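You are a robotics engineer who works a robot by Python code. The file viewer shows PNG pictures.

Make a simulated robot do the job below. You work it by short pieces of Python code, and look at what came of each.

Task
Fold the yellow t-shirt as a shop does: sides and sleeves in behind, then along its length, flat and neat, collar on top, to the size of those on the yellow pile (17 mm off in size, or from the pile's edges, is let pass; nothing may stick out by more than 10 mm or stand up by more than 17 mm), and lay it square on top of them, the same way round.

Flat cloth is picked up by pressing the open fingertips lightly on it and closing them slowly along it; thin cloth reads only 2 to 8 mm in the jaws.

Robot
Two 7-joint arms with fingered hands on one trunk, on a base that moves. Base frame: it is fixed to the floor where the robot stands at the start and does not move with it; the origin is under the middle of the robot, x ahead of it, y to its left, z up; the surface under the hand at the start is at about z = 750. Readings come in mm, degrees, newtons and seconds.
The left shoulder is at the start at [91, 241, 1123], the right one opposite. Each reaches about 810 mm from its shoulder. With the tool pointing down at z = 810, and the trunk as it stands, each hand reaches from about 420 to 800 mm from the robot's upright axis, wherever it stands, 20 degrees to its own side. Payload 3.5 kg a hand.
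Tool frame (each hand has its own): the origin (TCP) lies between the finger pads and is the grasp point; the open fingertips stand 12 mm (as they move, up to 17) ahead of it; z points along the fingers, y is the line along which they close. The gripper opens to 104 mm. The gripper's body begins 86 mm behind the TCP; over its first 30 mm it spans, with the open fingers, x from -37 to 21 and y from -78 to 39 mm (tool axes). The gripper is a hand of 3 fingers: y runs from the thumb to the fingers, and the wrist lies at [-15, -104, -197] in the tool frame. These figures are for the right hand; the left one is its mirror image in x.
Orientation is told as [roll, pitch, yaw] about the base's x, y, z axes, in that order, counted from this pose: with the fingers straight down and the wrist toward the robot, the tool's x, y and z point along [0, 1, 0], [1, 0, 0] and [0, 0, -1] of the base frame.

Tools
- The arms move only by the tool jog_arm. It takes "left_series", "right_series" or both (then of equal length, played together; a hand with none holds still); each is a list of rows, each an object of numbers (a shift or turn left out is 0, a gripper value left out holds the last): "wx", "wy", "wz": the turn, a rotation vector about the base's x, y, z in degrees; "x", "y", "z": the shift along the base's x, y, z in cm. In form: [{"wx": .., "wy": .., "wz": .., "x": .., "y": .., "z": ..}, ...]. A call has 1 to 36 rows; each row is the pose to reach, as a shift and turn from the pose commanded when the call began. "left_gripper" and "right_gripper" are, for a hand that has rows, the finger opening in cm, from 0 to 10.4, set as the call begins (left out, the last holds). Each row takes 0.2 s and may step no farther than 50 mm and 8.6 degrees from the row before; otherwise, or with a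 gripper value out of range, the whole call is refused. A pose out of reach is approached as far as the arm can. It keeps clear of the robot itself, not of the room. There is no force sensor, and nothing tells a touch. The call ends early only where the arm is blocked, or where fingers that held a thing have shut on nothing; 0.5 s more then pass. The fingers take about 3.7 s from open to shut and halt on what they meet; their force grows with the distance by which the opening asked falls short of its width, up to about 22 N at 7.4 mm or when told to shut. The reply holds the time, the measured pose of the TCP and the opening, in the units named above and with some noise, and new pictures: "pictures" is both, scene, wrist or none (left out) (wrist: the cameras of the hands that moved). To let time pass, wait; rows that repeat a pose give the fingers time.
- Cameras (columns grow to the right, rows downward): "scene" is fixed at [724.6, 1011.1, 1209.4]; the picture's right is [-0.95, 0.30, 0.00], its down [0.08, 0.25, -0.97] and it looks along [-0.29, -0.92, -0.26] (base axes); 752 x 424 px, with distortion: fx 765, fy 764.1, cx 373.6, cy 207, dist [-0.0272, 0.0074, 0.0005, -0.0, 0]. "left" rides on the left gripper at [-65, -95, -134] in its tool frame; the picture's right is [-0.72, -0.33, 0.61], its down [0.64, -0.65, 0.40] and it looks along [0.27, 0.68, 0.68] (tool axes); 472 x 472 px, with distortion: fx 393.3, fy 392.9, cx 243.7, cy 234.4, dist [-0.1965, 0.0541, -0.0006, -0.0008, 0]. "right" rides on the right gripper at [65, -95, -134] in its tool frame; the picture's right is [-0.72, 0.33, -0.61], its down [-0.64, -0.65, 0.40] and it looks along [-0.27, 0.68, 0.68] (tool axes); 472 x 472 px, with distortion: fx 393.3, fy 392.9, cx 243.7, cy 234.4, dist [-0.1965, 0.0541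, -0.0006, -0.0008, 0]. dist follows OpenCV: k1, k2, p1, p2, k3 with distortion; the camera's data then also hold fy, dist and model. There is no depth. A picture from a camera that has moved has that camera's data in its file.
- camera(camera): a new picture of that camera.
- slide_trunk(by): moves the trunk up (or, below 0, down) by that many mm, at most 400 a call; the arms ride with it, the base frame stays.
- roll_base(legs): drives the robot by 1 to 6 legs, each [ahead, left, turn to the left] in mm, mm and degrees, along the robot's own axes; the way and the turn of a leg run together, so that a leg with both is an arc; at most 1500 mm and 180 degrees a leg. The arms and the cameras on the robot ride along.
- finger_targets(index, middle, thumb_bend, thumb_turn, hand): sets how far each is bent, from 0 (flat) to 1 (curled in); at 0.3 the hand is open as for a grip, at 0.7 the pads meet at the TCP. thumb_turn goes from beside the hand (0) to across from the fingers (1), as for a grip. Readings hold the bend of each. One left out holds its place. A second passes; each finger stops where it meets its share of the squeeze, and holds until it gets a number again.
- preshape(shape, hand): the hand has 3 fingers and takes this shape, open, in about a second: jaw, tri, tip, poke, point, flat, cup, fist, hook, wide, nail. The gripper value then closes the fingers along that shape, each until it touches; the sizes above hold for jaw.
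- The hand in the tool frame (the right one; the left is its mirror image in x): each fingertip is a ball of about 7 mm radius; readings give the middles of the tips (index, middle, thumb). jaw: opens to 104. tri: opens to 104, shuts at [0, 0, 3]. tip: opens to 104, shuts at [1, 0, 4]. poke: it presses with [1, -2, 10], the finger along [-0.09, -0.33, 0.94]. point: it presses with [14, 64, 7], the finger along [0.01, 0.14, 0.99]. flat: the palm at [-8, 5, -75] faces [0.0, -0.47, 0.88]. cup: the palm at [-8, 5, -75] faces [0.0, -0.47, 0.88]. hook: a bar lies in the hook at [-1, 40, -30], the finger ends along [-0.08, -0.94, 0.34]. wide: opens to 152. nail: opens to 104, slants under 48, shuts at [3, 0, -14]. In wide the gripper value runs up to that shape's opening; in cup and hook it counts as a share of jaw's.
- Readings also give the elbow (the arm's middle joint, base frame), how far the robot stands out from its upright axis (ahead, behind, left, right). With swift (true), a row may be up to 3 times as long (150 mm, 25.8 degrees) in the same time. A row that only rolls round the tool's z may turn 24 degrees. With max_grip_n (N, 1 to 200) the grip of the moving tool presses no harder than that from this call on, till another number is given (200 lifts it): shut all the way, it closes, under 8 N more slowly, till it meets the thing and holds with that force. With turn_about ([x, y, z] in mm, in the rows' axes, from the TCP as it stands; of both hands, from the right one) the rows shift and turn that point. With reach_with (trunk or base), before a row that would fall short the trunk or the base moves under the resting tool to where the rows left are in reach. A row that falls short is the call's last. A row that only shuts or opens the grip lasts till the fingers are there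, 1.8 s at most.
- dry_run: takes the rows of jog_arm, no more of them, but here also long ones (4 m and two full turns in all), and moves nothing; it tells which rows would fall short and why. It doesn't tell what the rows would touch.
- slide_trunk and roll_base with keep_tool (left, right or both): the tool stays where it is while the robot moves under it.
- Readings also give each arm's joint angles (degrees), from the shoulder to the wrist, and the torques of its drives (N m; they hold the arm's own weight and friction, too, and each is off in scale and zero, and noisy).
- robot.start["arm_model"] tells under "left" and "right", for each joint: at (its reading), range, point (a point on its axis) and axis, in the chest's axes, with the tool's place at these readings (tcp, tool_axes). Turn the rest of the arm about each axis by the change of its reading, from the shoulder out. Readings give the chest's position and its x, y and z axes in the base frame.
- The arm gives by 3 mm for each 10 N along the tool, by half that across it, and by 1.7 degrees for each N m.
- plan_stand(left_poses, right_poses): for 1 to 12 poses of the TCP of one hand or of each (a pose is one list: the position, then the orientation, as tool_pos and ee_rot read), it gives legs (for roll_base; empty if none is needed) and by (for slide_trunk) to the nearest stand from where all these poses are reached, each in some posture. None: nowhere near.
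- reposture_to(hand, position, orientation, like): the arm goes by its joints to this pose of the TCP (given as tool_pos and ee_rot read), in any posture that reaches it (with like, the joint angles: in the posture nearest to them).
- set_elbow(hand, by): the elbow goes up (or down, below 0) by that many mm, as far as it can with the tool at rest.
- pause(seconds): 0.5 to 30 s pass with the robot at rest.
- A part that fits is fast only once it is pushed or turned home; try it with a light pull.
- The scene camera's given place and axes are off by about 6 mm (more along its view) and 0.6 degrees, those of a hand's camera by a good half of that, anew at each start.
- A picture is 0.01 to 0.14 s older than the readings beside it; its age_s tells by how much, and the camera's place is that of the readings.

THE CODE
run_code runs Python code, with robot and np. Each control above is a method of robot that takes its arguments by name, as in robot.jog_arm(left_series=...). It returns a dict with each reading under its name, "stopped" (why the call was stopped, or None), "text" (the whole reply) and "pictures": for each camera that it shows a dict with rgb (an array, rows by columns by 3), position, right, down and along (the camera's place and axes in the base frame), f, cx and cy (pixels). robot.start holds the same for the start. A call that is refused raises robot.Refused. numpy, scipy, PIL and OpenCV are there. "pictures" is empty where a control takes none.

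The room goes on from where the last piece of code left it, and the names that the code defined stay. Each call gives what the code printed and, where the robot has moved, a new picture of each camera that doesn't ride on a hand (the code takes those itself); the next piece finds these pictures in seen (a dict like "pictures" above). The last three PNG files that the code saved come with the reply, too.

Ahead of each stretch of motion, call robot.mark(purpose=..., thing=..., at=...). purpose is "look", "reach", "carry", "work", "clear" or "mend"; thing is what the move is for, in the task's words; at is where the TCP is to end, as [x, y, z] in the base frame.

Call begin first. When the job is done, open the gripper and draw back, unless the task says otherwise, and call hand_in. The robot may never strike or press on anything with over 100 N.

Request:
begin()

```text
The code runs in /workdir/runs/start0.
t: 0.0
left_tool_pos: [510.7, 213.1, 988.4]
left_ee_rot: [0.0, 0.0, 0.0]
left_opening: 103.8
left_shape: jaw
left_bend: [0.3, 0.3, 0.3, 0.97]
left_fingertips: [[-5.6, 57.9, 3.2], [10.9, 59.3, 3.4], [1.1, -58.5, 2.5]]
left_joint angles: [83.9, 51.1, -55.6, 124.6, 57.5, -97.4, 61.1]
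left_joint torques: [9.36, 0.29, 7.52, -0.39, -0.45, 0.34, 0.01]
left_elbow: [295.0, 460.0, 1076.0]
right_tool_pos: [542.6, -163.4, 1055.5]
right_ee_rot: [-0.1, 0.0, 0.2]
right_opening: 103.5
right_shape: jaw
right_bend: [0.3, 0.3, 0.3, 0.97]
right_fingertips: [[6.5, 57.3, 2.6], [-11.1, 59.5, 4.1], [-0.9, -58.2, 2.0]]
right_joint angles: [105.6, 41.0, -69.6, 111.2, 66.5, -96.4, 64.3]
right_joint torques: [12.44, 0.0, 5.41, -0.55, -0.48, 0.31, 0.06]
right_elbow: [335.0, -418.0, 1151.0]
trunk travel left (down, up): [-221.0, 533.0]
robot x, y, heading: [2.9, 0.8, -0.2]
stands out: [620.0, 240.0, 530.0, 490.0]
chest position: [71.7, -0.0, 1127.2]
chest axes: [[0.98, 0.0, -0.1992], [0.0, 1.0, 0.0], [0.1992, 0.0, 0.98]]
at 0 s; pictures: scene
```

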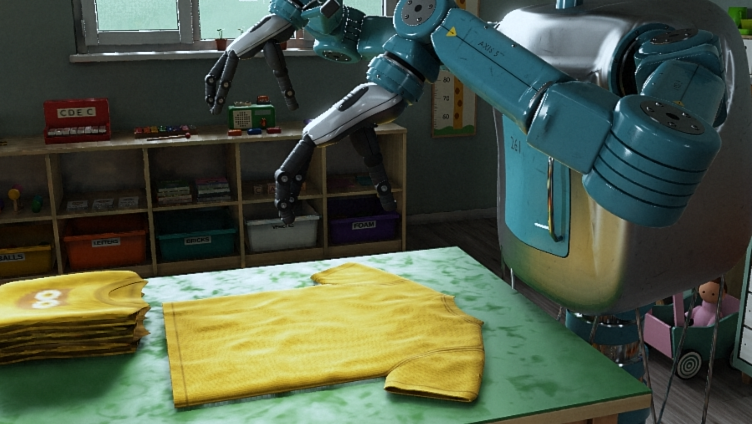

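```python
import numpy as np, cv2, json
from PIL import Image
print(robot.start.keys())
for k,v in robot.start.items():
    if k not in('pictures',): print(k, v)
P={}
for c in ['scene','left','right']:
    r=robot.camera(camera=c)
    p=r['pictures'][c]; P[c]=p
    print(c,{k:(v if k!='rgb' else v.shape) for k,v in p.items()})
    im=Image.fromarray(p['rgb']); im=im.resize((im.width*2,im.height*2),Image.LANCZOS); im.save(f'{c}0.png')
```

```text
dict_keys(['stopped', 'text', 't', 'left_tool_pos', 'left_ee_rot', 'left_opening', 'left_shape', 'left_bend', 'left_fingertips', 'left_joint angles', 'left_joint torques', 'left_elbow', 'right_tool_pos', 'right_ee_rot', 'right_opening', 'right_shape', 'right_bend', 'right_fingertips', 'right_joint angles', 'right_joint torques', 'right_elbow', 'trunk travel left (down, up)', 'robot x, y, heading', 'stands out', 'chest position', 'chest axes', 'pictures', 'arm_model'])
stopped None
text t: 0.0
left_tool_pos: [510.7, 213.1, 988.4]
left_ee_rot: [0.0, 0.0, 0.0]
left_opening: 103.8
left_shape: jaw
left_bend: [0.3, 0.3, 0.3, 0.97]
left_fingertips: [[-5.6, 57.9, 3.2], [10.9, 59.3, 3.4], [1.1, -58.5, 2.5]]
left_joint angles: [83.9, 51.1, -55.6, 124.6, 57.5, -97.4, 61.1]
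left_joint torques: [9.36, 0.29, 7.52, -0.39, -0.45, 0.34, 0.01]
left_elbow: [295.0, 460.0, 1076.0]
right_tool_pos: [542.6, -163.4, 1055.5]
right_ee_rot: [-0.1, 0.0, 0.2]
right_opening: 103.5
right_shape: jaw
right_bend: [0.3, 0.3, 0.3, 0.97]
right_fingertips: [[6.5, 57.3, 2.6], [-11.1, 59.5, 4.1], [-0.9, -58.2, 2.0]]
right_joint angles: [105.6, 41.0, -69.6, 111.2, 66.5, -96.4, 64.3]
right_joint torques: [12.44, 0.0, 5.41, -0.55, -0.48, 0.31, 0.06]
right_elbow: [335.0, -418.0, 1151.0]
trunk travel left (down, up): [-221.0, 533.0]
robot x, y, heading: [2.9, 0.8, -0.2]
stands out: [620.0, 240.0, 530.0, 490.0]
chest position: [71.7, -0.0, 1127.2]
chest axes: [[0.98, 0.0, -0.1992], [0.0, 1.0, 0.0], [0.1992, 0.0, 0.98]]
t 0.0
left_tool_pos [510.7, 213.1, 988.4]
left_ee_rot [0.0, 0.0, 0.0]
left_opening 103.8
left_shape jaw
left_bend [0.3, 0.3, 0.3, 0.97]
left_fingertips [[-5.6, 57.9, 3.2], [10.9, 59.3, 3.4], [1.1, -58.5, 2.5]]
left_joint angles [83.9, 51.1, -55.6, 124.6, 57.5, -97.4, 61.1]
left_joint torques [9.36, 0.29, 7.52, -0.39, -0.45, 0.34, 0.01]
left_elbow [295.0, 460.0, 1076.0]
right_tool_pos [542.6, -163.4, 1055.5]
right_ee_rot [-0.1, 0.0, 0.2]
right_opening 103.5
right_shape jaw
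right_bend [0.3, 0.3, 0.3, 0.97]
right_fingertips [[6.5, 57.3, 2.6], [-11.1, 59.5, 4.1], [-0.9, -58.2, 2.0]]
right_joint angles [105.6, 41.0, -69.6, 111.2, 66.5, -96.4, 64.3]
right_joint torques [12.44, 0.0, 5.41, -0.55, -0.48, 0.31, 0.06]
right_elbow [335.0, -418.0, 1151.0]
trunk travel left (down, up) [-221.0, 533.0]
robot x, y, heading [2.9, 0.8, -0.2]
stands out [620.0, 240.0, 530.0, 490.0]
chest position [71.7, -0.0, 1127.2]
chest axes [[0.98, 0.0, -0.1992], [0.0, 1.0, 0.0], [0.1992, 0.0, 0.98]]
arm_model {'left': {'at': [83.89, 51.05, -55.64, 124.56, 57.49, -97.39, 61.15], 'range': [[-66.0, 170.0], [-23.0, 147.0], [-147.0, 147.0], [2.0, 144.0], [-164.0, 164.0], [-115.0, 115.0], [-172.0, 172.0]], 'point': [[20.0, 173.5, 0.0], [20.0, 240.5, 0.0], [76.6, 310.9, -6.1], [228.6, 460.2, -6.0], [274.4, 392.7, 40.0], [316.2, 228.3, 124.0], [357.4, 228.3, 87.5]], 'axis': [[0.0, -1.0, 0.0], [0.1065, 0.0, 0.9943], [-0.625, -0.7777, 0.0669], [0.3485, -0.3548, -0.8676], [-0.2207, 0.8685, -0.4438], [-0.5808, -0.4826, -0.6555], [-0.7486, 0.0004, 0.663]], 'slides': [False, False, False, False, False, False, False], 'tcp': [457.8, 213.1, -48.6], 'tool_axes': [[0.0003, 1.0, -0.0003], [0.98, -0.0002, 0.1989], [0.1989, -0.0004, -0.98]]}, 'right': {'at': [105.62, 40.97, -69.55, 111.21, 66.51, -96.36, 64.27], 'range': [[-66.0, 170.0], [-23.0, 147.0], [-147.0, 147.0], [2.0, 144.0], [-164.0, 164.0], [-115.0, 115.0], [-172.0, 172.0]], 'point': [[20.0, -173.5, 0.0], [20.0, -240.5, 0.0], [85.8, -299.8, 18.4], [253.6, -418.0, 75.7], [296.1, -348.3, 121.5], [334.2, -178.5, 196.2], [375.3, -178.5, 159.7]], 'axis': [[0.0, -1.0, 0.0], [0.2692, 0.0, -0.9631], [0.7271, -0.6557, 0.2033], [-0.4729, -0.2638, 0.8407], [0.2009, 0.8968, 0.3943], [0.5984, -0.431, 0.6754], [0.7486, 0.0004, -0.663]], 'slides':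 [False, False, False, False, False, False, False], 'tcp': [475.7, -163.4, 23.6], 'tool_axes': [[-0.0026, 1.0, -0.0023], [0.98, 0.003, 0.1989], [0.1989, -0.0017, -0.98]]}}
scene {'position': array([ 724.6, 1011.1, 1209.4]), 'right': array([-0.954 ,  0.2999,  0.    ]), 'down': array([ 0.0774,  0.2463, -0.9661]), 'along': array([-0.2897, -0.9216, -0.2582]), 'f': 765.0, 'cx': 373.6, 'cy': 207.0, 'fy': 764.1, 'dist': array([-0.0272,  0.0074,  0.0005, -0.    ,  0.    ]), 'model': 'radial', 'age_s': 0.098, 'rgb': (424, 752, 3)}
left {'position': array([ 415.7,  148.6, 1121.4]), 'right': array([-0.3261, -0.7198, -0.6128]), 'down': array([-0.654 ,  0.6398, -0.4035]), 'along': array([ 0.6826,  0.2694, -0.6794]), 'f': 393.3, 'cx': 243.7, 'cy': 234.4, 'fy': 392.9, 'dist': array([-0.1965,  0.0541, -0.0006, -0.0008,  0.    ]), 'model': 'radial', 'age_s': 0.13, 'rgb': (472, 472, 3)}
right {'position': array([ 447.3,  -97.8, 1189.8]), 'right': array([ 0.3304, -0.7169,  0.614 ]), 'down': array([-0.6503, -0.6443, -0.4023]), 'along': array([ 0.684 , -0.2664, -0.6791]), 'f': 393.3, 'cx': 243.7, 'cy': 234.4, 'fy': 392.9, 'dist': array([-0.1965,  0.0541, -0.0006, -0.0008,  0.    ]), 'model': 'radial', 'age_s': 0.127, 'rgb': (472, 472, 3)}
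at 0 s; pictures: scene0.png, left0.png, right0.png
```

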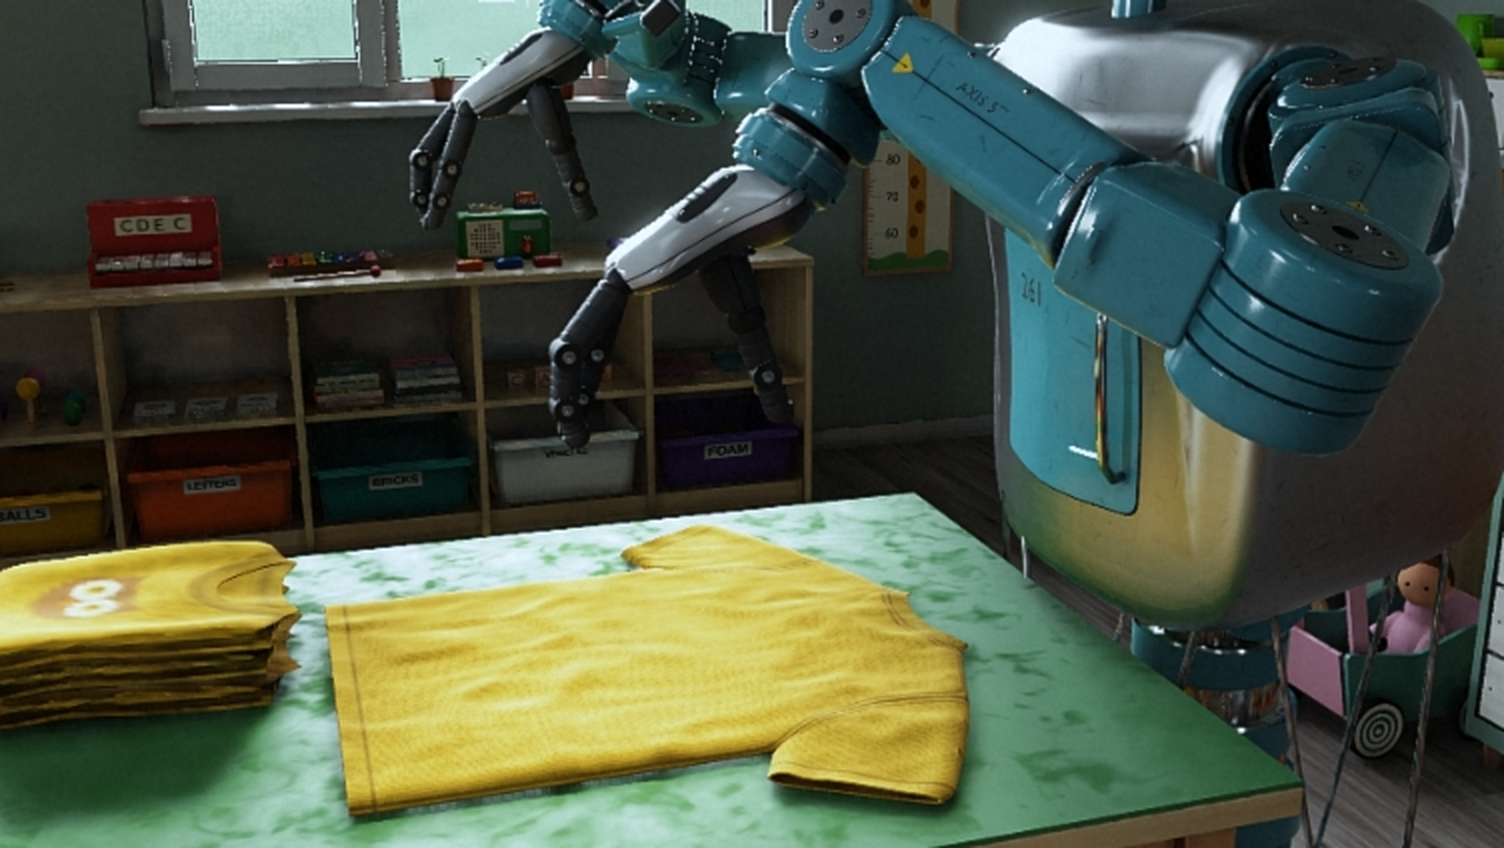

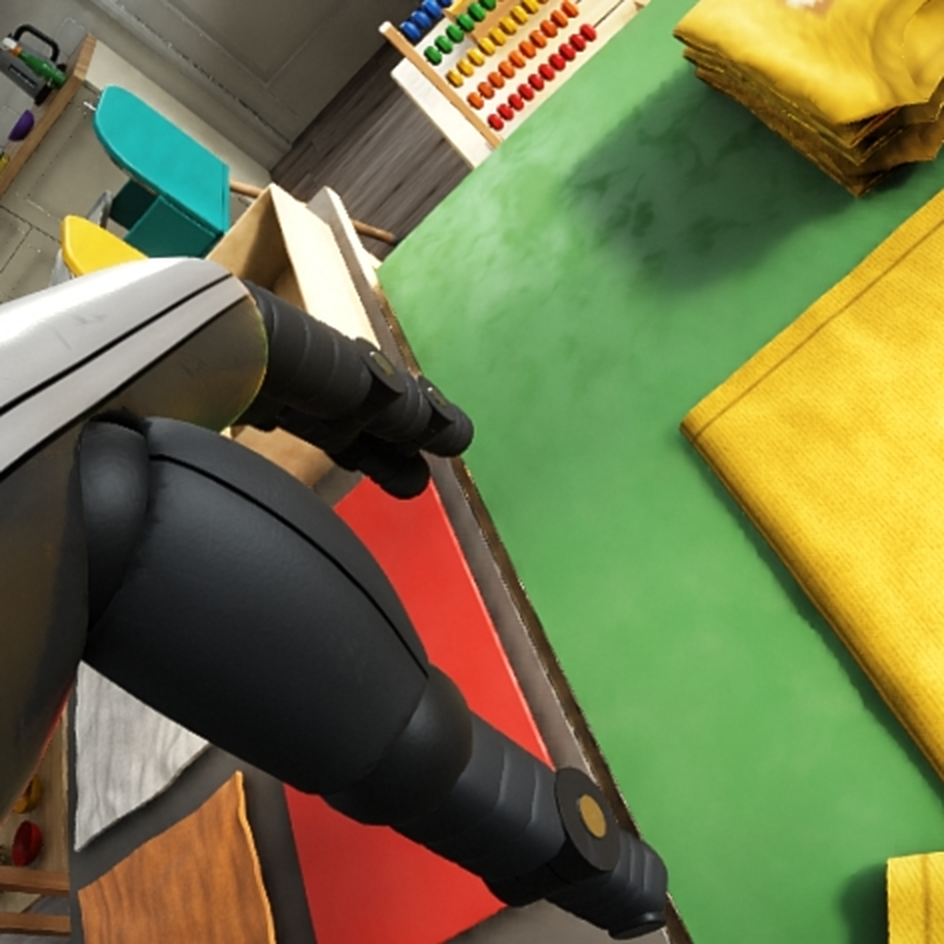

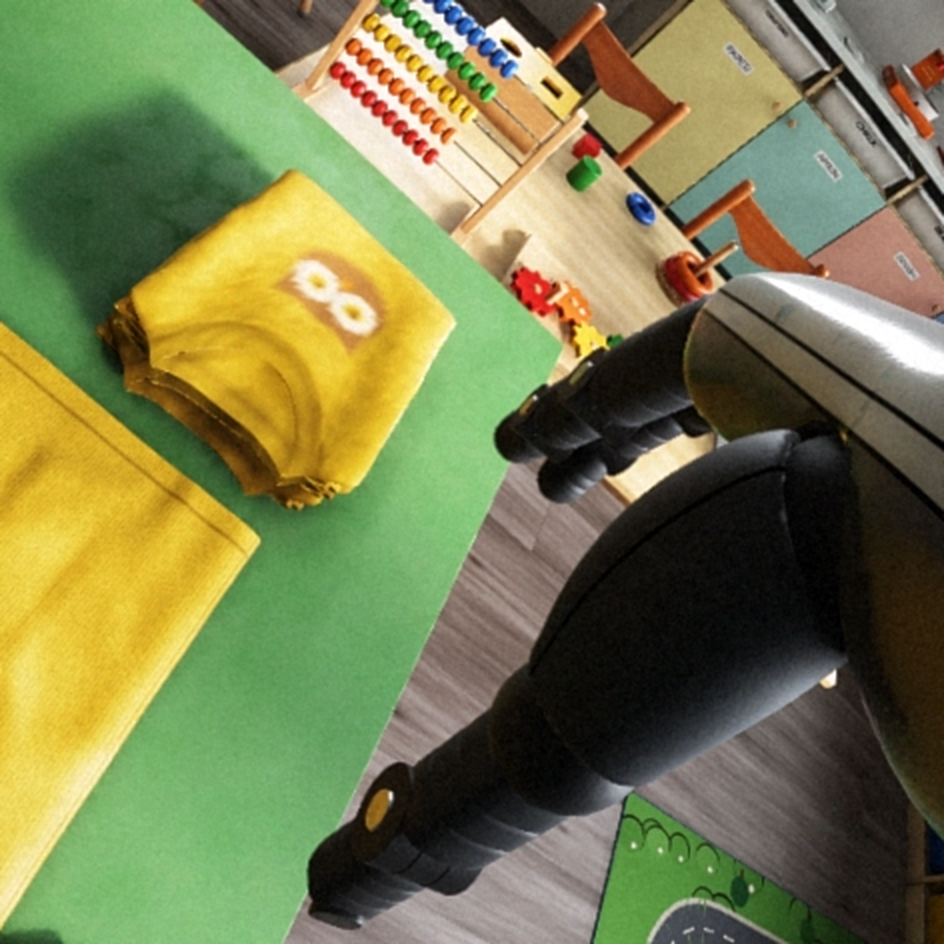

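```python
def Kof(p): return np.array([[p['f'],0,p['cx']],[0,p['fy'],p['cy']],[0,0,1]])
def Rof(p):
    R=np.array([p['right'],p['down'],p['along']],float); u,s,vt=np.linalg.svd(R); return u@vt
def ray(p,uv):
    q=cv2.undistortPointsIter(np.array([[uv]],float),Kof(p),np.array(p['dist'],float),None,None,(cv2.TERM_CRITERIA_COUNT|cv2.TERM_CRITERIA_EPS,100,1e-9))[0,0]
    d=Rof(p).T@np.array([q[0],q[1],1]); return np.array(p['position'],float),d/np.linalg.norm(d)
def onz(p,uv,z=750):
    o,d=ray(p,uv); return o+d*(z-o[2])/d[2]
def proj(p,X):
    X=np.asarray(X,float); sh=X.shape[:-1]; X=X.reshape(-1,3)
    c=(X-p['position'])@Rof(p).T
    x=c[:,0]/c[:,2]; y=c[:,1]/c[:,2]; r2=x*x+y*y; k1,k2,p1,p2,k3=p['dist']
    f=1+k1*r2+k2*r2**2+k3*r2**3
    xd=x*f+2*p1*x*y+p2*(r2+2*x*x); yd=y*f+p1*(r2+2*y*y)+2*p2*x*y
    uv=np.stack([p['f']*xd+p['cx'],p['fy']*yd+p['cy']],-1)
    uv[(c[:,2]<=0)|(r2>1.6)]=-1e4
    return uv.reshape(*sh,2)
def tri(obs):
    A=np.zeros((3,3));b=np.zeros(3); rs=[ray(p,uv) for p,uv in obs]
    for o,d in rs:
        M=np.eye(3)-np.outer(d,d);A+=M;b+=M@o
    X=np.linalg.solve(A,b)
    return X,[round(float(np.linalg.norm(np.cross(X-o,d))),1) for o,d in rs]
def ortho(p,z=750,xr=(250,1150),yr=(-400,400),s=1.3,grid=50,name=None):
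    # up = +x, left = +y
    H=int((xr[1]-xr[0])*s);W=int((yr[1]-yr[0])*s)
    xs=xr[1]-np.arange(H)/s; ys=yr[1]-np.arange(W)/s
    X=np.stack([np.repeat(xs[:,None],W,1),np.repeat(ys[None],H,0),np.full((H,W),z,float)],-1)
    uv=proj(p,X).astype(np.float32)
    im=cv2.remap(np.ascontiguousarray(p['rgb']),uv[...,0],uv[...,1],cv2.INTER_CUBIC)
    if grid:
        ov=im.copy()
        for x in range(int(np.ceil(xr[0]/grid))*grid,xr[1]+1,grid):
            r=int(round((xr[1]-x)*s)); cv2.line(ov,(0,r),(W,r),(0,0,255),1); cv2.putText(im,str(x),(2,r-2),0,0.45,(255,255,255),1); cv2.putText(ov,str(x),(2,r-2),0,0.45,(255,255,255),1)
        for y in range(int(np.ceil(yr[0]/grid))*grid,yr[1]+1,grid):
            c=int(round((yr[1]-y)*s)); cv2.line(ov,(c,0),(c,H),(0,0,255),1); cv2.putText(im,str(y),(c+2,12),0,0.45,(255,255,255),1); cv2.putText(ov,str(y),(c+2,12),0,0.45,(255,255,255),1)
        im=cv2.addWeighted(im,0.65,ov,0.35,0)
    if name: Image.fromarray(im).save(name)
    return im
def crop(p,box,k,name):
    im=Image.fromarray(p['rgb']).crop(box); im=im.resize((im.width*k,im.height*k),Image.BICUBIC); im.save(name)
for c in P: ortho(P[c],name=f'o_{c}.png')
```

```text
at 0 s; pictures: o_scene.png, o_left.png, o_right.png
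```

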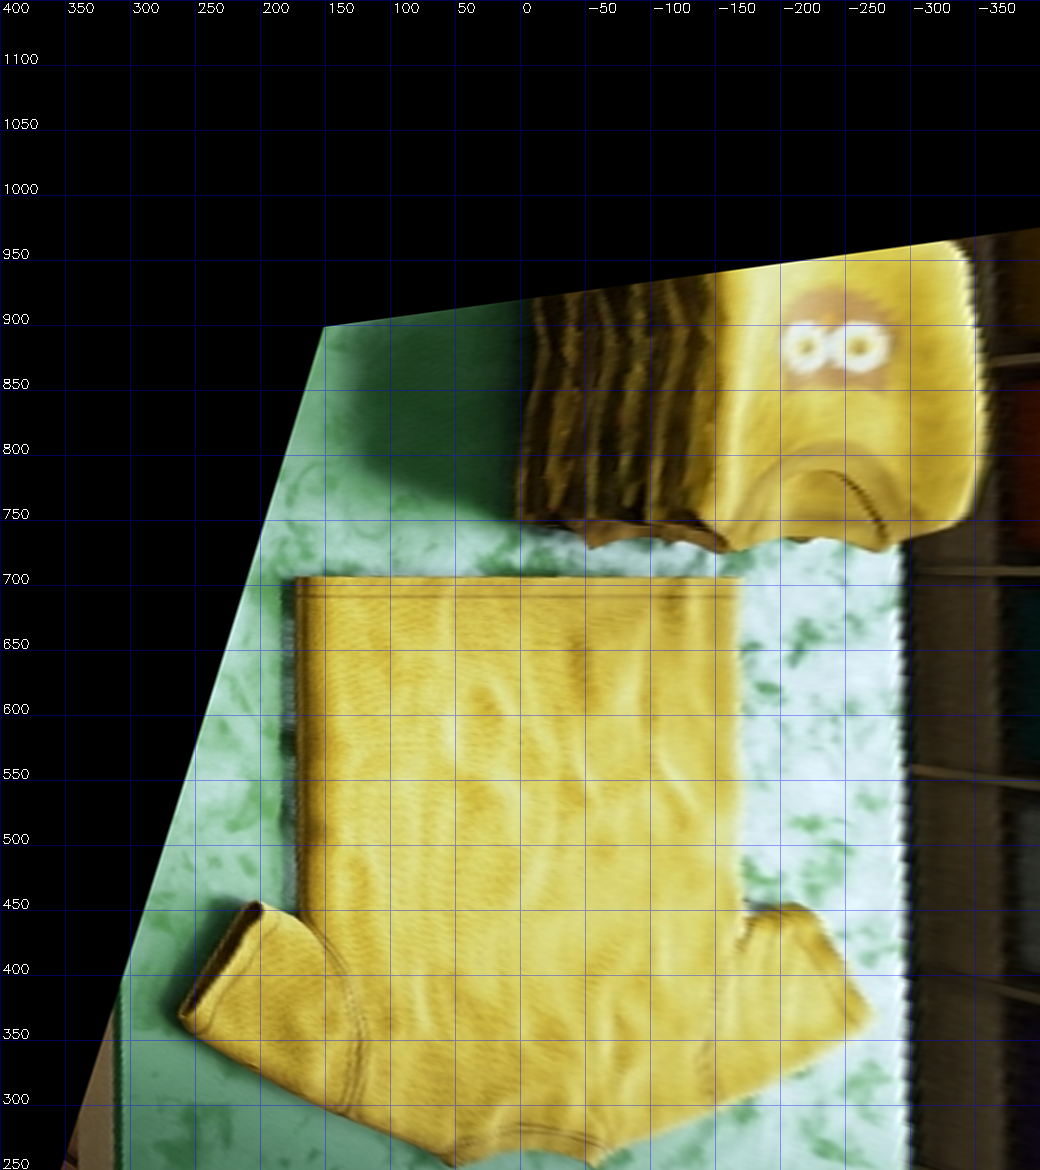

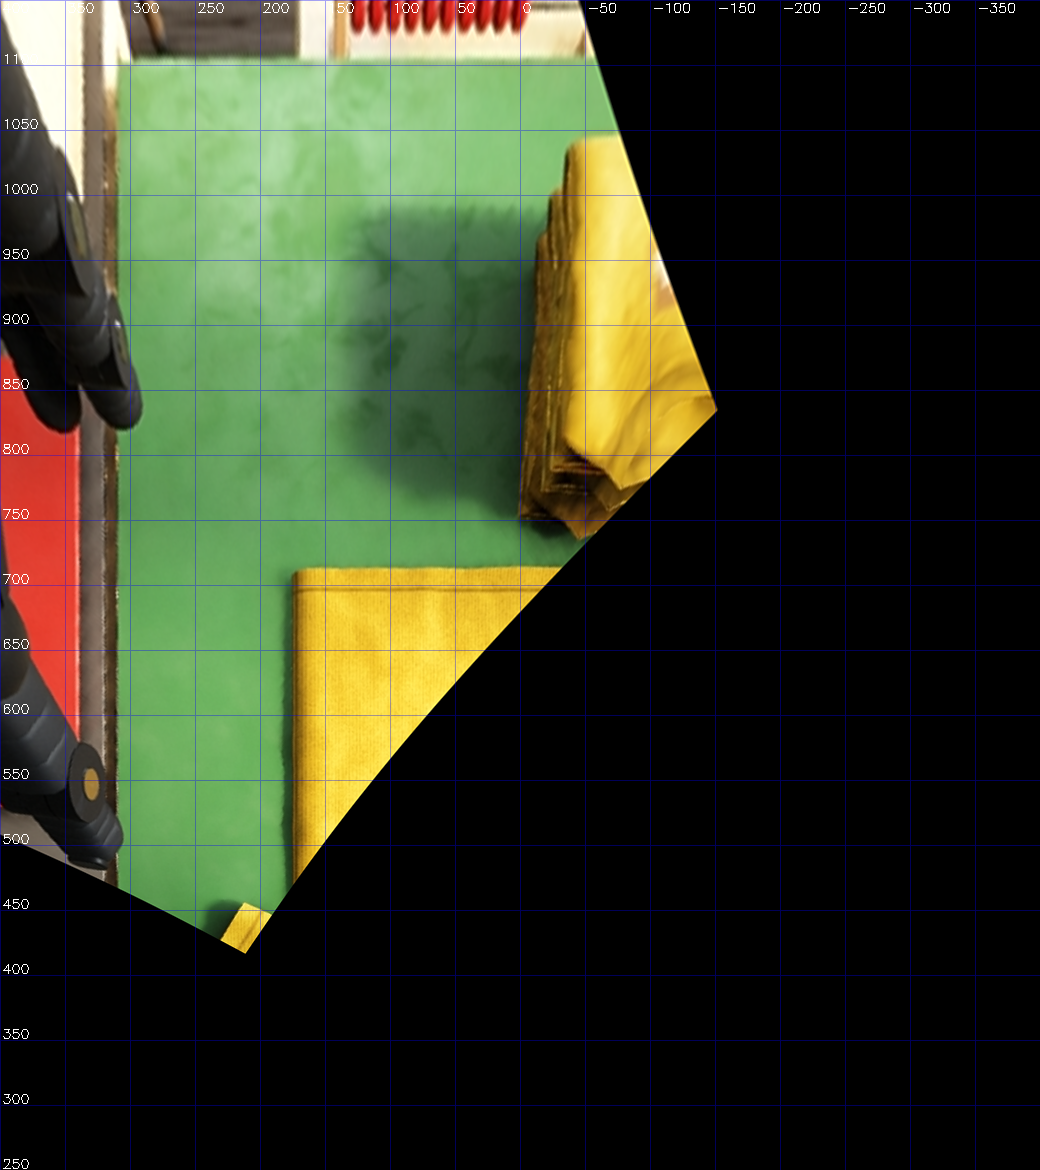

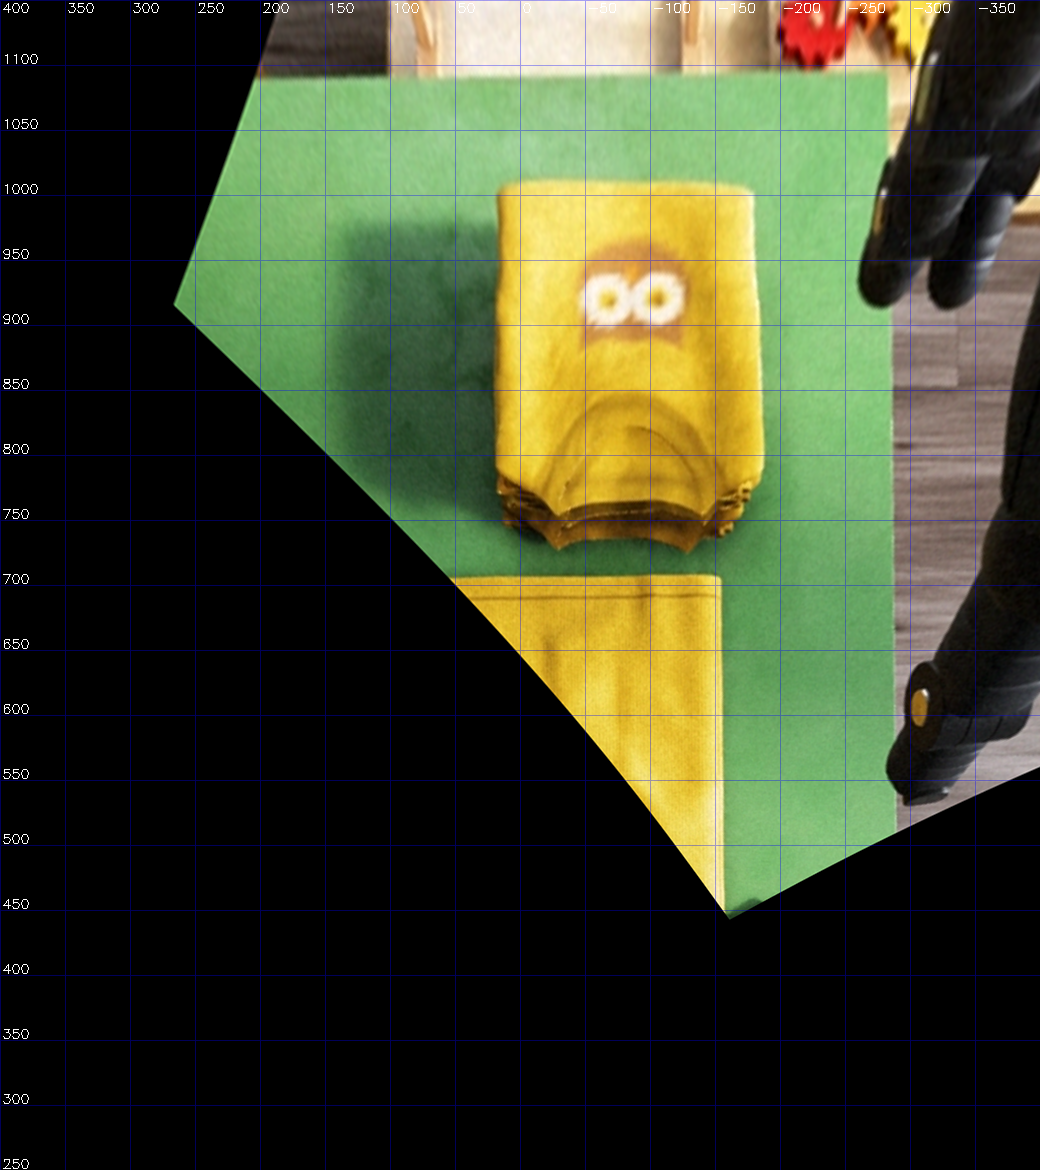

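```python
def avg(c,n=6):
    ps=[robot.camera(camera=c)['pictures'][c] for i in range(n)]
    p=dict(ps[-1]); p['rgb']=np.mean([q['rgb'].astype(float) for q in ps],0).round().astype(np.uint8)
    for k in('position','right','down','along'): p[k]=np.mean([q[k] for q in ps],0)
    return p
P={c:avg(c) for c in P}
def crop(p,box,k,name,gamma=1.0,step=10,marks=()):
    a=p['rgb'][box[1]:box[3],box[0]:box[2]]
    a=(255*(a/255.)**gamma).astype(np.uint8)
    a=cv2.resize(a,None,fx=k,fy=k,interpolation=cv2.INTER_CUBIC)
    for u in range(-(-box[0]//step)*step,box[2],step):
        c=int((u-box[0]+.5)*k); cv2.line(a,(c,0),(c,8),(255,0,0),1); cv2.putText(a,str(u),(c-10,20),0,0.4,(255,0,255),1)
    for v in range(-(-box[1]//step)*step,box[3],step):
        r=int((v-box[1]+.5)*k); cv2.line(a,(0,r),(8,r),(255,0,0),1); cv2.putText(a,str(v),(10,r+4),0,0.4,(255,0,255),1)
    for m in marks:
        cv2.drawMarker(a,(int((m[0]-box[0]+.5)*k),int((m[1]-box[1]+.5)*k)),(255,0,0),cv2.MARKER_CROSS,10,1)
    Image.fromarray(a).save(name)
crop(P['scene'],(0,255,200,424),6,'a.png',0.7)
crop(P['right'],(30,70,250,290),5,'b.png',0.8)
crop(P['left'],(320,0,472,120),7,'c.png',0.8)
S=P['scene']
for n,uv,z in [('table corner far',(459,246),750),('table corner near',(650,393),750),('shelf foot',(403,251),0),('shelf foot2',(160,277),0),('pram wheel',(688,379),0),('wall',(480,213),0),('cabinet',(735,365),0)]:
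    print(n,onz(S,uv,z).round())
```

```text
table corner far [ 139. -297.  750.]
table corner near [151. 312. 750.]
shelf foot [ -516. -2442.     0.]
shelf foot2 [  670. -2416.     0.]
pram wheel [-966. -871.    0.]
wall [-1195. -2984.     0.]
cabinet [-1191.  -906.     0.]
at 0 s; pictures: a.png, b.png, c.png
```

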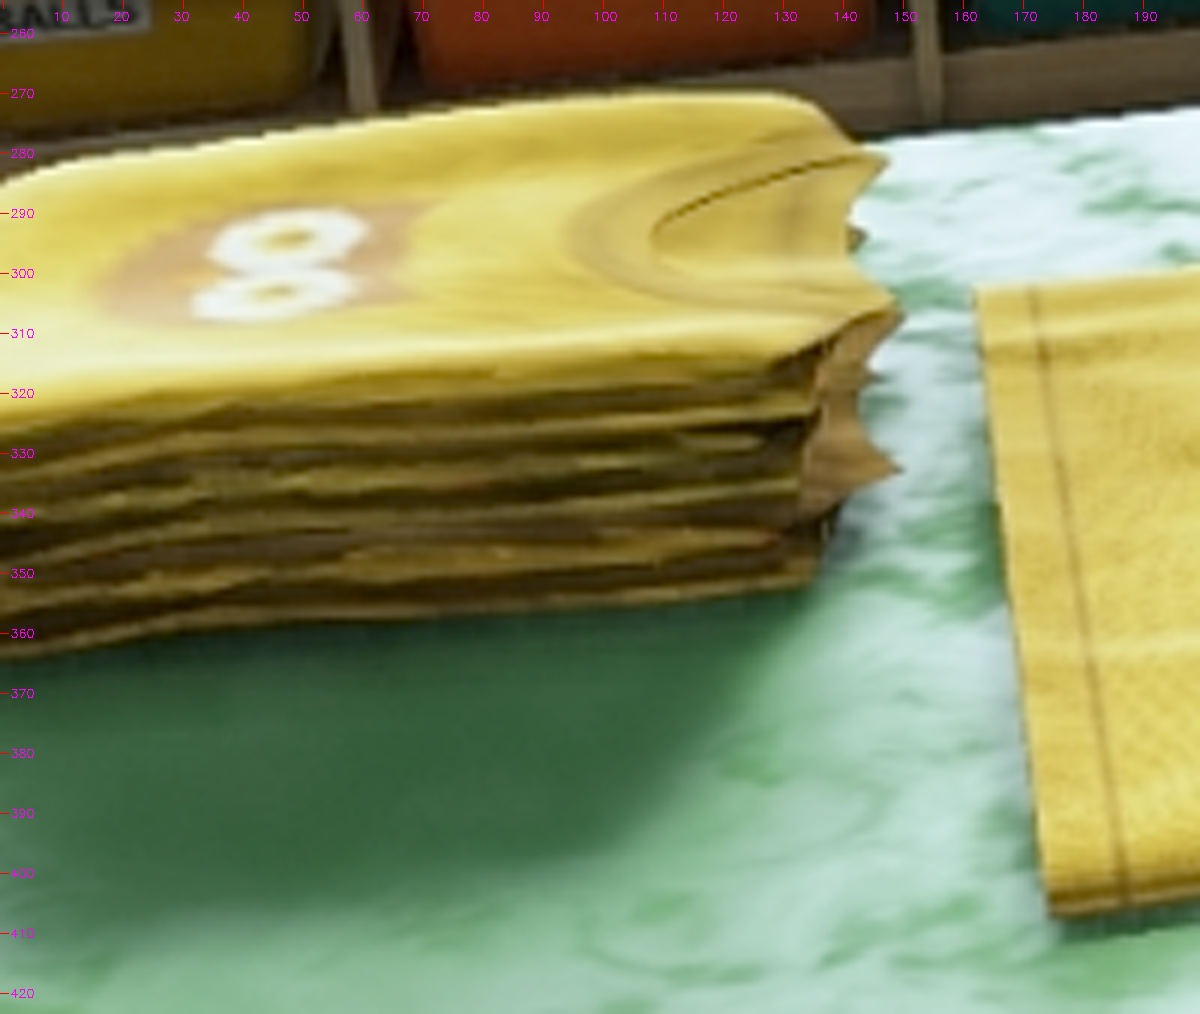

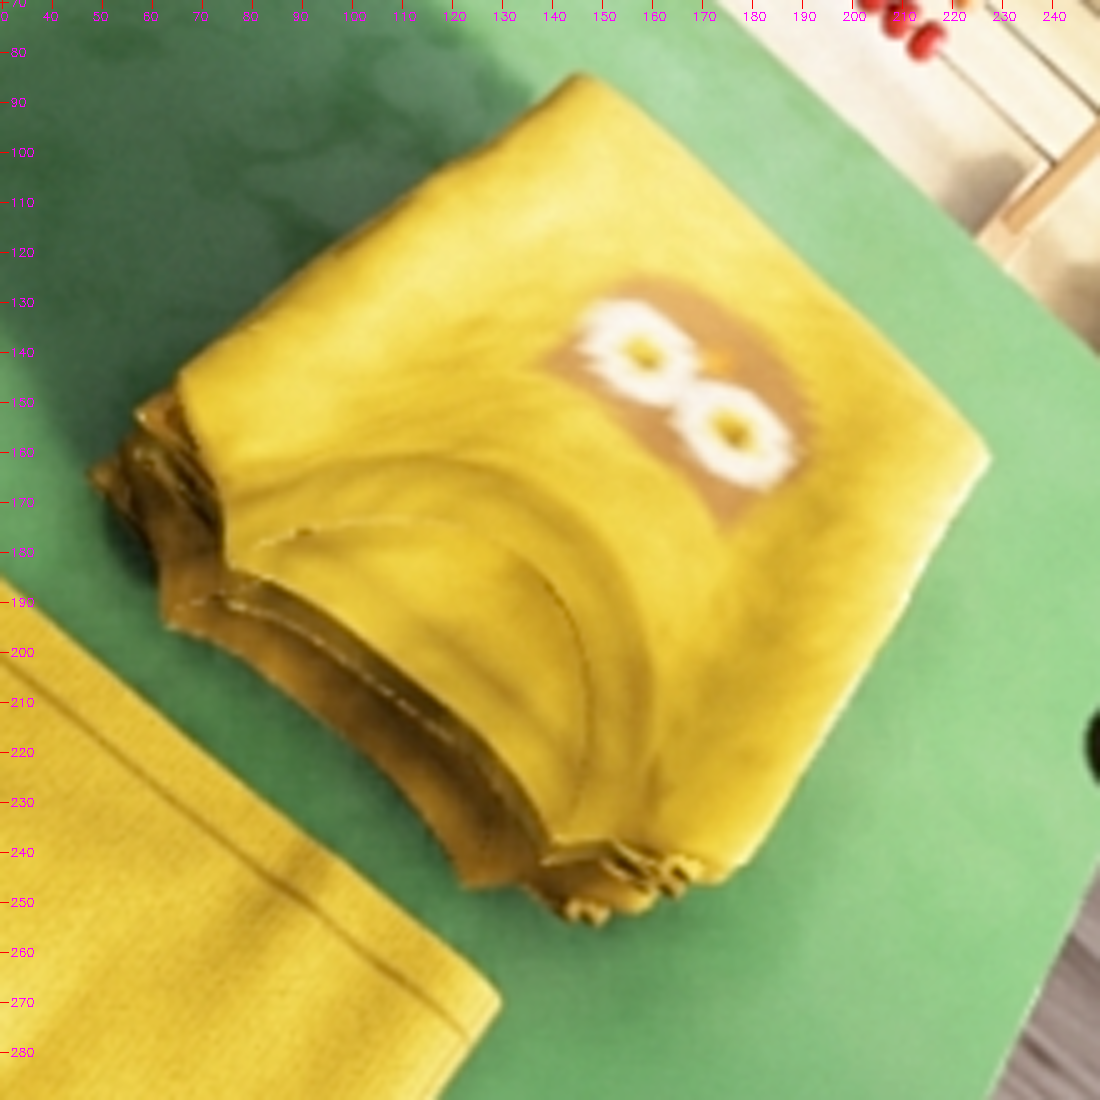

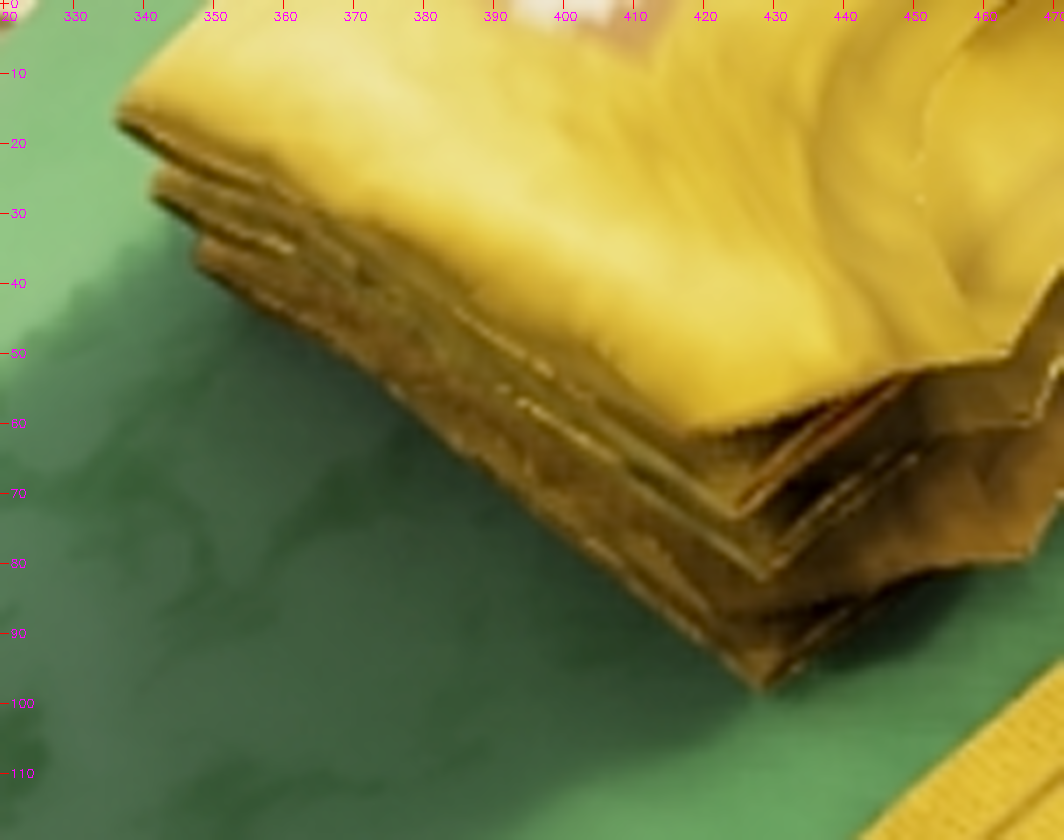

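```python
r0=robot.start
from scipy.spatial.transform import Rotation as Rot
R0=np.array([[0,1,0],[1,0,0],[0,0,-1]],float).T
def Rtool(rpy): return Rot.from_euler('xyz',rpy,degrees=True).as_matrix()@R0
def tips(r,h): return np.array(r[h+'_tool_pos'])+np.array(r[h+'_fingertips'])@Rtool(r[h+'_ee_rot']).T
mk=[proj(S,t) for h in('left','right') for t in tips(r0,h)]
print(np.round(mk,1))
crop(S,(190,70,420,240),5,'a.png',0.55,marks=mk)
crop(S,(290,235,520,420),5,'b.png',0.8)
a=np.hstack([P['left']['rgb'],P['right']['rgb']])
crop({'rgb':np.hstack([P['left']['rgb'][0:150,170:340],P['right']['rgb'][0:150,140:310]])},(0,0,340,150),4,'c.png')
```

```text
[[290.1 213. ]
 [291.8 217.1]
 [391.9 205.7]
 [220.4 110.3]
 [217.7 109.9]
 [294.6 106.2]]
at 0 s; pictures: a.png, b.png, c.png
```

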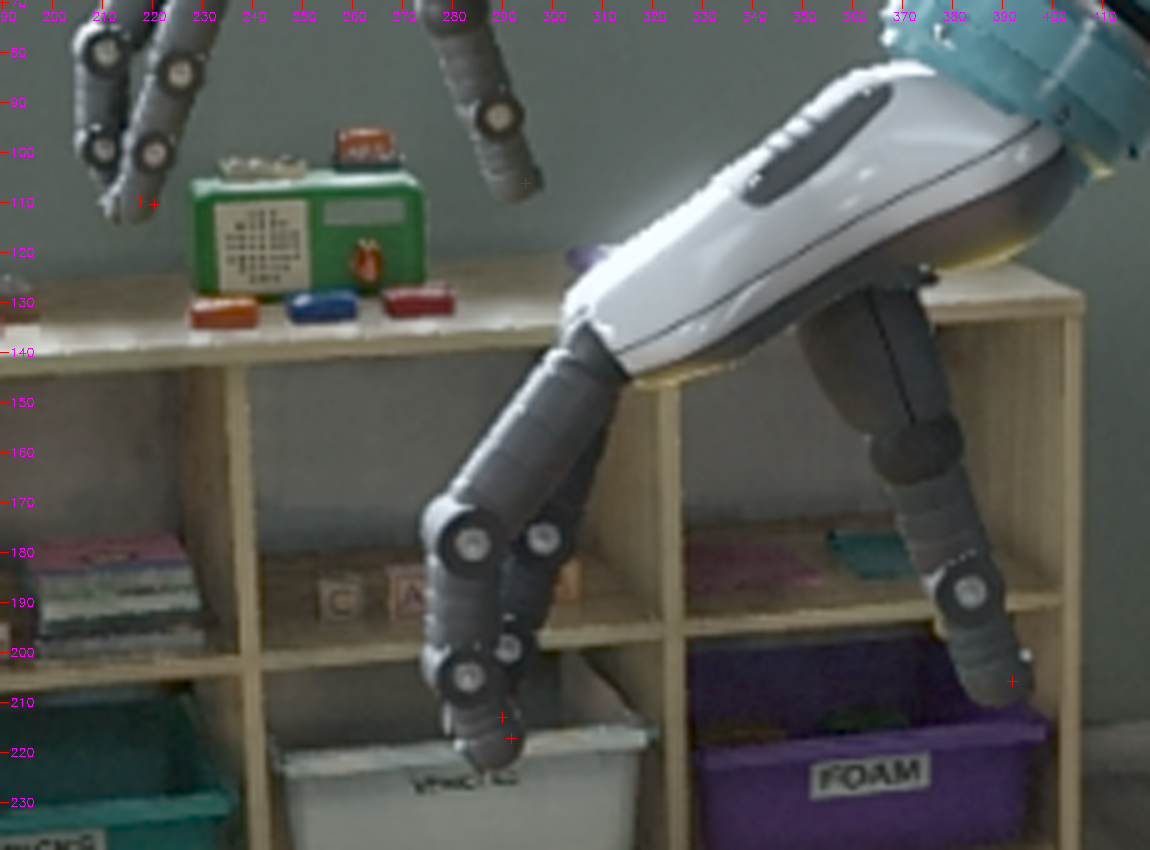

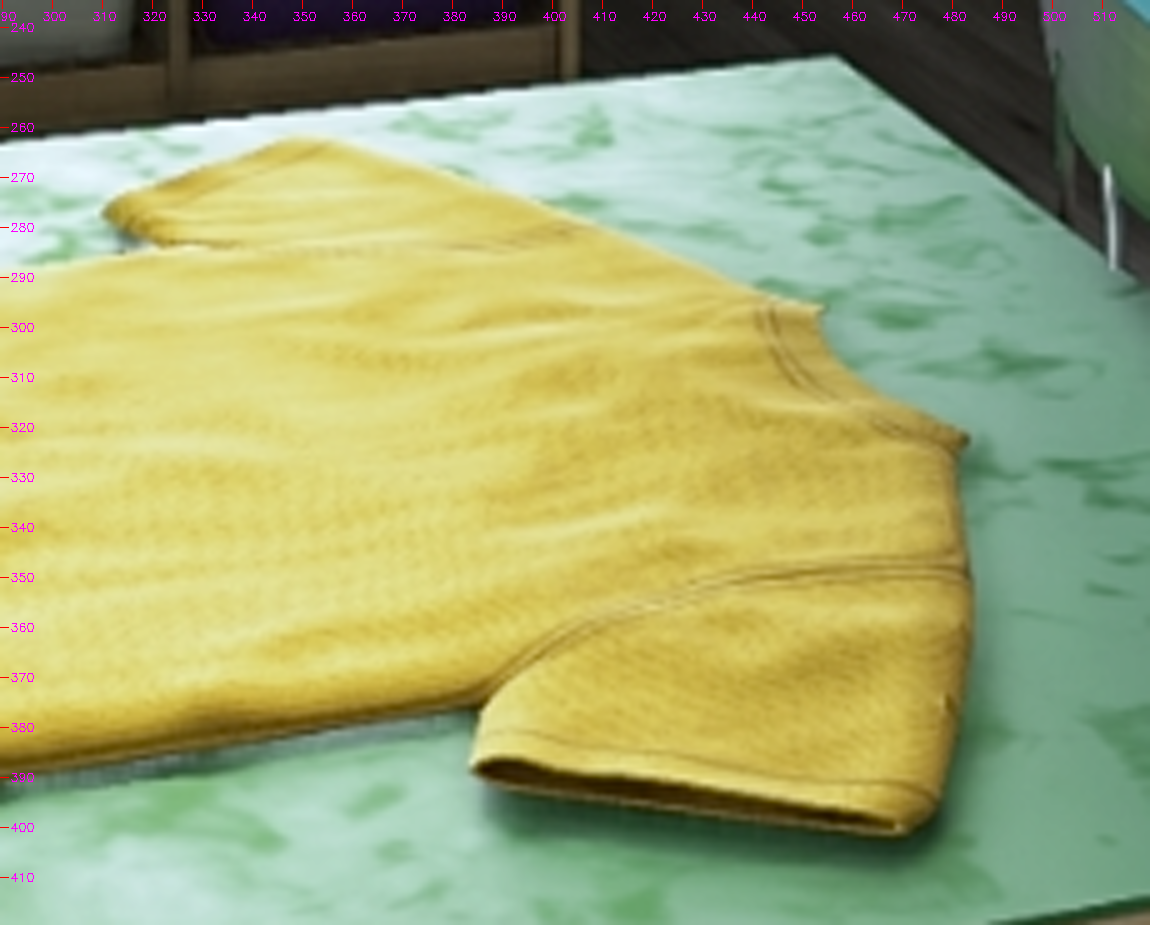

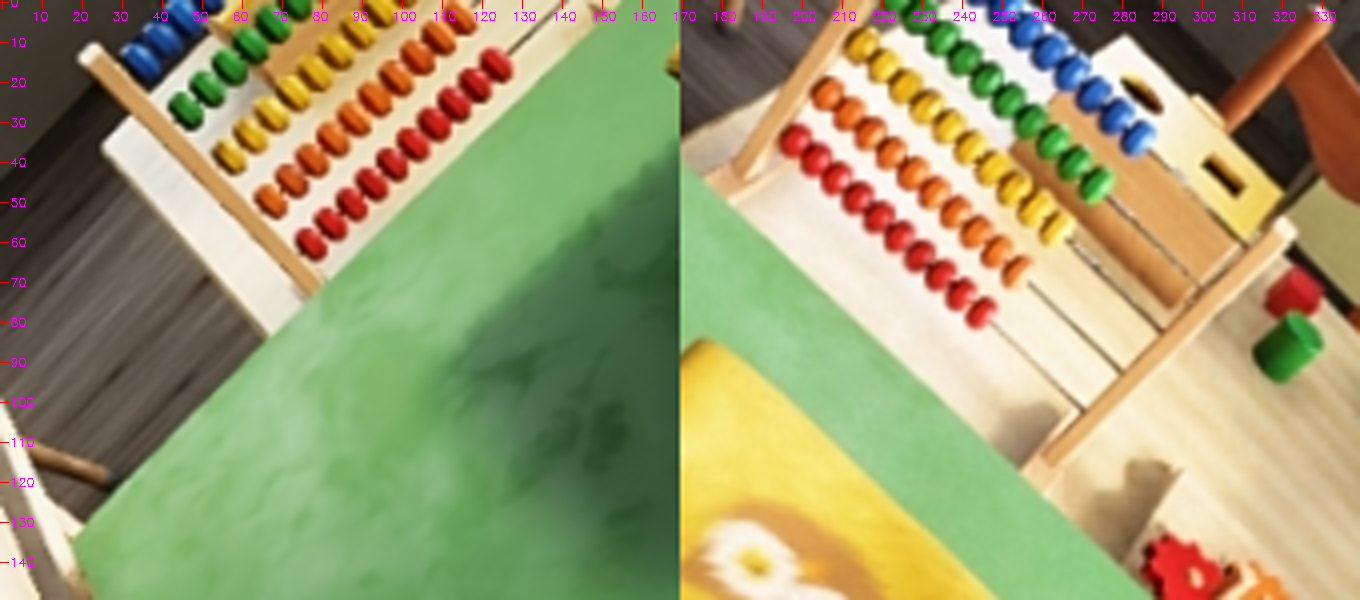

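```python
from scipy.optimize import least_squares
def corr(p,d):
    R=Rof(p); q=dict(p); q['position']=np.array(p['position'])+R.T@d[:3]
    R2=Rot.from_rotvec(np.radians(d[3:6])).as_matrix()@R
    q['right'],q['down'],q['along']=R2; return q
OBS={
'eyeL':dict(scene=(45,303),right=(158.5,140.5)),'eyeR':dict(scene=(48,294.3),right=(176.5,156)),
'ctL':dict(scene=(149.5,305.5),right=(75,183),left=(464,50)),'ctR':dict(scene=(147.5,281),right=(139.5,238)),
'cbL':dict(scene=(150,332.5),right=(62,194.5),left=(467,78.5)),'cbR':dict(scene=(144,294),right=(122,246.5)),
'hemR':dict(scene=(162,302.5),right=(130,269.5)),'hemL':dict(scene=(174,406),left=(340.5,213.5)),
'pb':dict(scene=(134,351),right=(47.5,165),left=(428.5,98)),'slL':dict(scene=(384,388),left=(444,429)),
'r1':dict(right=(168.5,34.8),left=(247.3,60.3)),'r2':dict(right=(214.5,77.3),left=(293.3,15.5)),
'o1':dict(right=(176.3,23),left=(237.3,49.7)),'y1':dict(right=(185,11),left=(227.3,38.5))}
tl,tr=tips(r0,'left'),tips(r0,'right')
KN=[('scene',tl[2],(389,205.2)),('scene',tl[1],(288.5,218)),('scene',tr[2],(292.8,105.5)),('scene',tr[0],(217.5,109.5))]
# table edge points found by gradient along a guessed line
def edgepts(p,A,B,n=12,w=6):
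    out=[]; g=p['rgb'].astype(np.float32); g=g[...,1]-0.5*(g[...,0]+g[...,2])+0.25*g[...,1]
    for t in np.linspace(0,1,n):
        X=np.array(A)*(1-t)+np.array(B)*t; u=proj(p,X); u2=proj(p,X+(np.array(B)-A)*1e-3); d=(u2-u); d/=np.linalg.norm(d); nn=np.array([-d[1],d[0]])
        s=np.arange(-w,w,.25); pts=(u+s[:,None,None]*nn+np.arange(-2,3)[None,:,None]*d).astype(np.float32)
        v=cv2.remap(g,pts[...,0],pts[...,1],cv2.INTER_LINEAR).mean(1); gr=np.abs(np.convolve(v,[1,1,1,0,-1,-1,-1],'valid')); out.append(u+s[gr.argmax()+3]*nn)
    return out
ED=[('scene','R',edgepts(P['scene'],[160,-297,750],[700,-293,750])),('right','R',edgepts(P['right'],[700,-287,750],[880,-285,750],6)+edgepts(P['right'],[1040,-283,750],[1085,-283,750],2)),
('right','F',edgepts(P['right'],[1092,190,750],[1095,-270,750])),('left','F',edgepts(P['left'],[1105,290,750],[1105,-40,750])),('left','L',edgepts(P['left'],[600,309,750],[780,309,750],6,4)),('scene','N',edgepts(P['scene'],[140,-280,750],[142,-150,750],4,3))]
names=list(OBS); X0=np.array([tri([(P[c],uv) for c,uv in OBS[n].items()])[0] for n in names])
cams=['scene','left','right']
def res(v):
    C={c:corr(P[c],v[6*i:6*i+6]) for i,c in enumerate(cams)}; zt,yR,yL,xF,xN,th=v[18:24]; X=v[24:].reshape(-1,3); r=[]
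    r+=list(v[0:6]/[4,4,7,.4,.4,.4]);r+=list(v[6:12]/[2.2,2.2,3.5,.23,.23,.23]);r+=list(v[12:18]/[2.2,2.2,3.5,.23,.23,.23]); r+=[(zt-750)/4,th/0.3]
    for n,x in zip(names,X):
        for c,uv in OBS[n].items(): r+=list((proj(C[c],x)-uv)/0.9)
    for c,x,uv in KN: r+=list((proj(C[c],x)-uv)/1.2)
    for c,e,pts in ED:
        for uv in pts:
            q=onz(C[c],uv,zt); t=np.radians(th); xx=q[0]*np.cos(t)+q[1]*np.sin(t); yy=-q[0]*np.sin(t)+q[1]*np.cos(t)
            r.append({'R':yy-yR,'L':yy-yL,'F':xx-xF,'N':xx-xN}[e]/3)
    q=onz(C['scene'],(650,393),zt); r+=[(q[0]-xN)/3,(q[1]-yL)/3]
    return np.array(r)
sol=least_squares(res,np.r_[np.zeros(18),750,-290,310,1100,145,0,X0.ravel()],loss='soft_l1')
v=sol.x; print(v[:18].reshape(3,6).round(2),v[18:24].round(1),sol.cost)
for n,x in zip(names,v[24:].reshape(-1,3)): print(n,x.round(1))
CD={c:v[6*i:6*i+6] for i,c in enumerate(cams)}
C={c:corr(P[c],CD[c]) for c in cams}
ortho(C['scene'],z=756,xr=(120,800),yr=(-330,330),s=1.6,name='a.png')
ortho(C['right'],z=810,xr=(680,1020),yr=(-230,70),s=3,grid=20,name='b.png');
```

```text
[[ 4.37 -3.55  2.79  0.23  0.07 -0.09]
 [ 0.11  0.99  7.75  0.26  0.11 -0.22]
 [ 1.54 -0.49  3.06  0.13  0.   -0.38]] [ 750.5 -288.4  311.8 1094.7  144.7    0. ] 50.793342022914146
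eyeL [861.8 -74.  805.3]
eyeR [ 861.  -106.7  806.2]
ctL [722.2 -38.2 798.8]
ctR [ 721.4 -136.4  798.9]
cbL [723.9 -31.5 760. ]
cbR [ 710.6 -127.9  778.9]
hemR [ 704.  -154.2  755.6]
hemL [703.1 177.8 754.5]
pb [747.    9.9 753.6]
slL [457.9 214.4 757.4]
r1 [1412.7  122.   606.7]
r2 [1409.2  -46.5  609.6]
o1 [1410.2  122.3  650.6]
y1 [1409.2  121.6  693.4]
at 0 s; pictures: a.png, b.png
```

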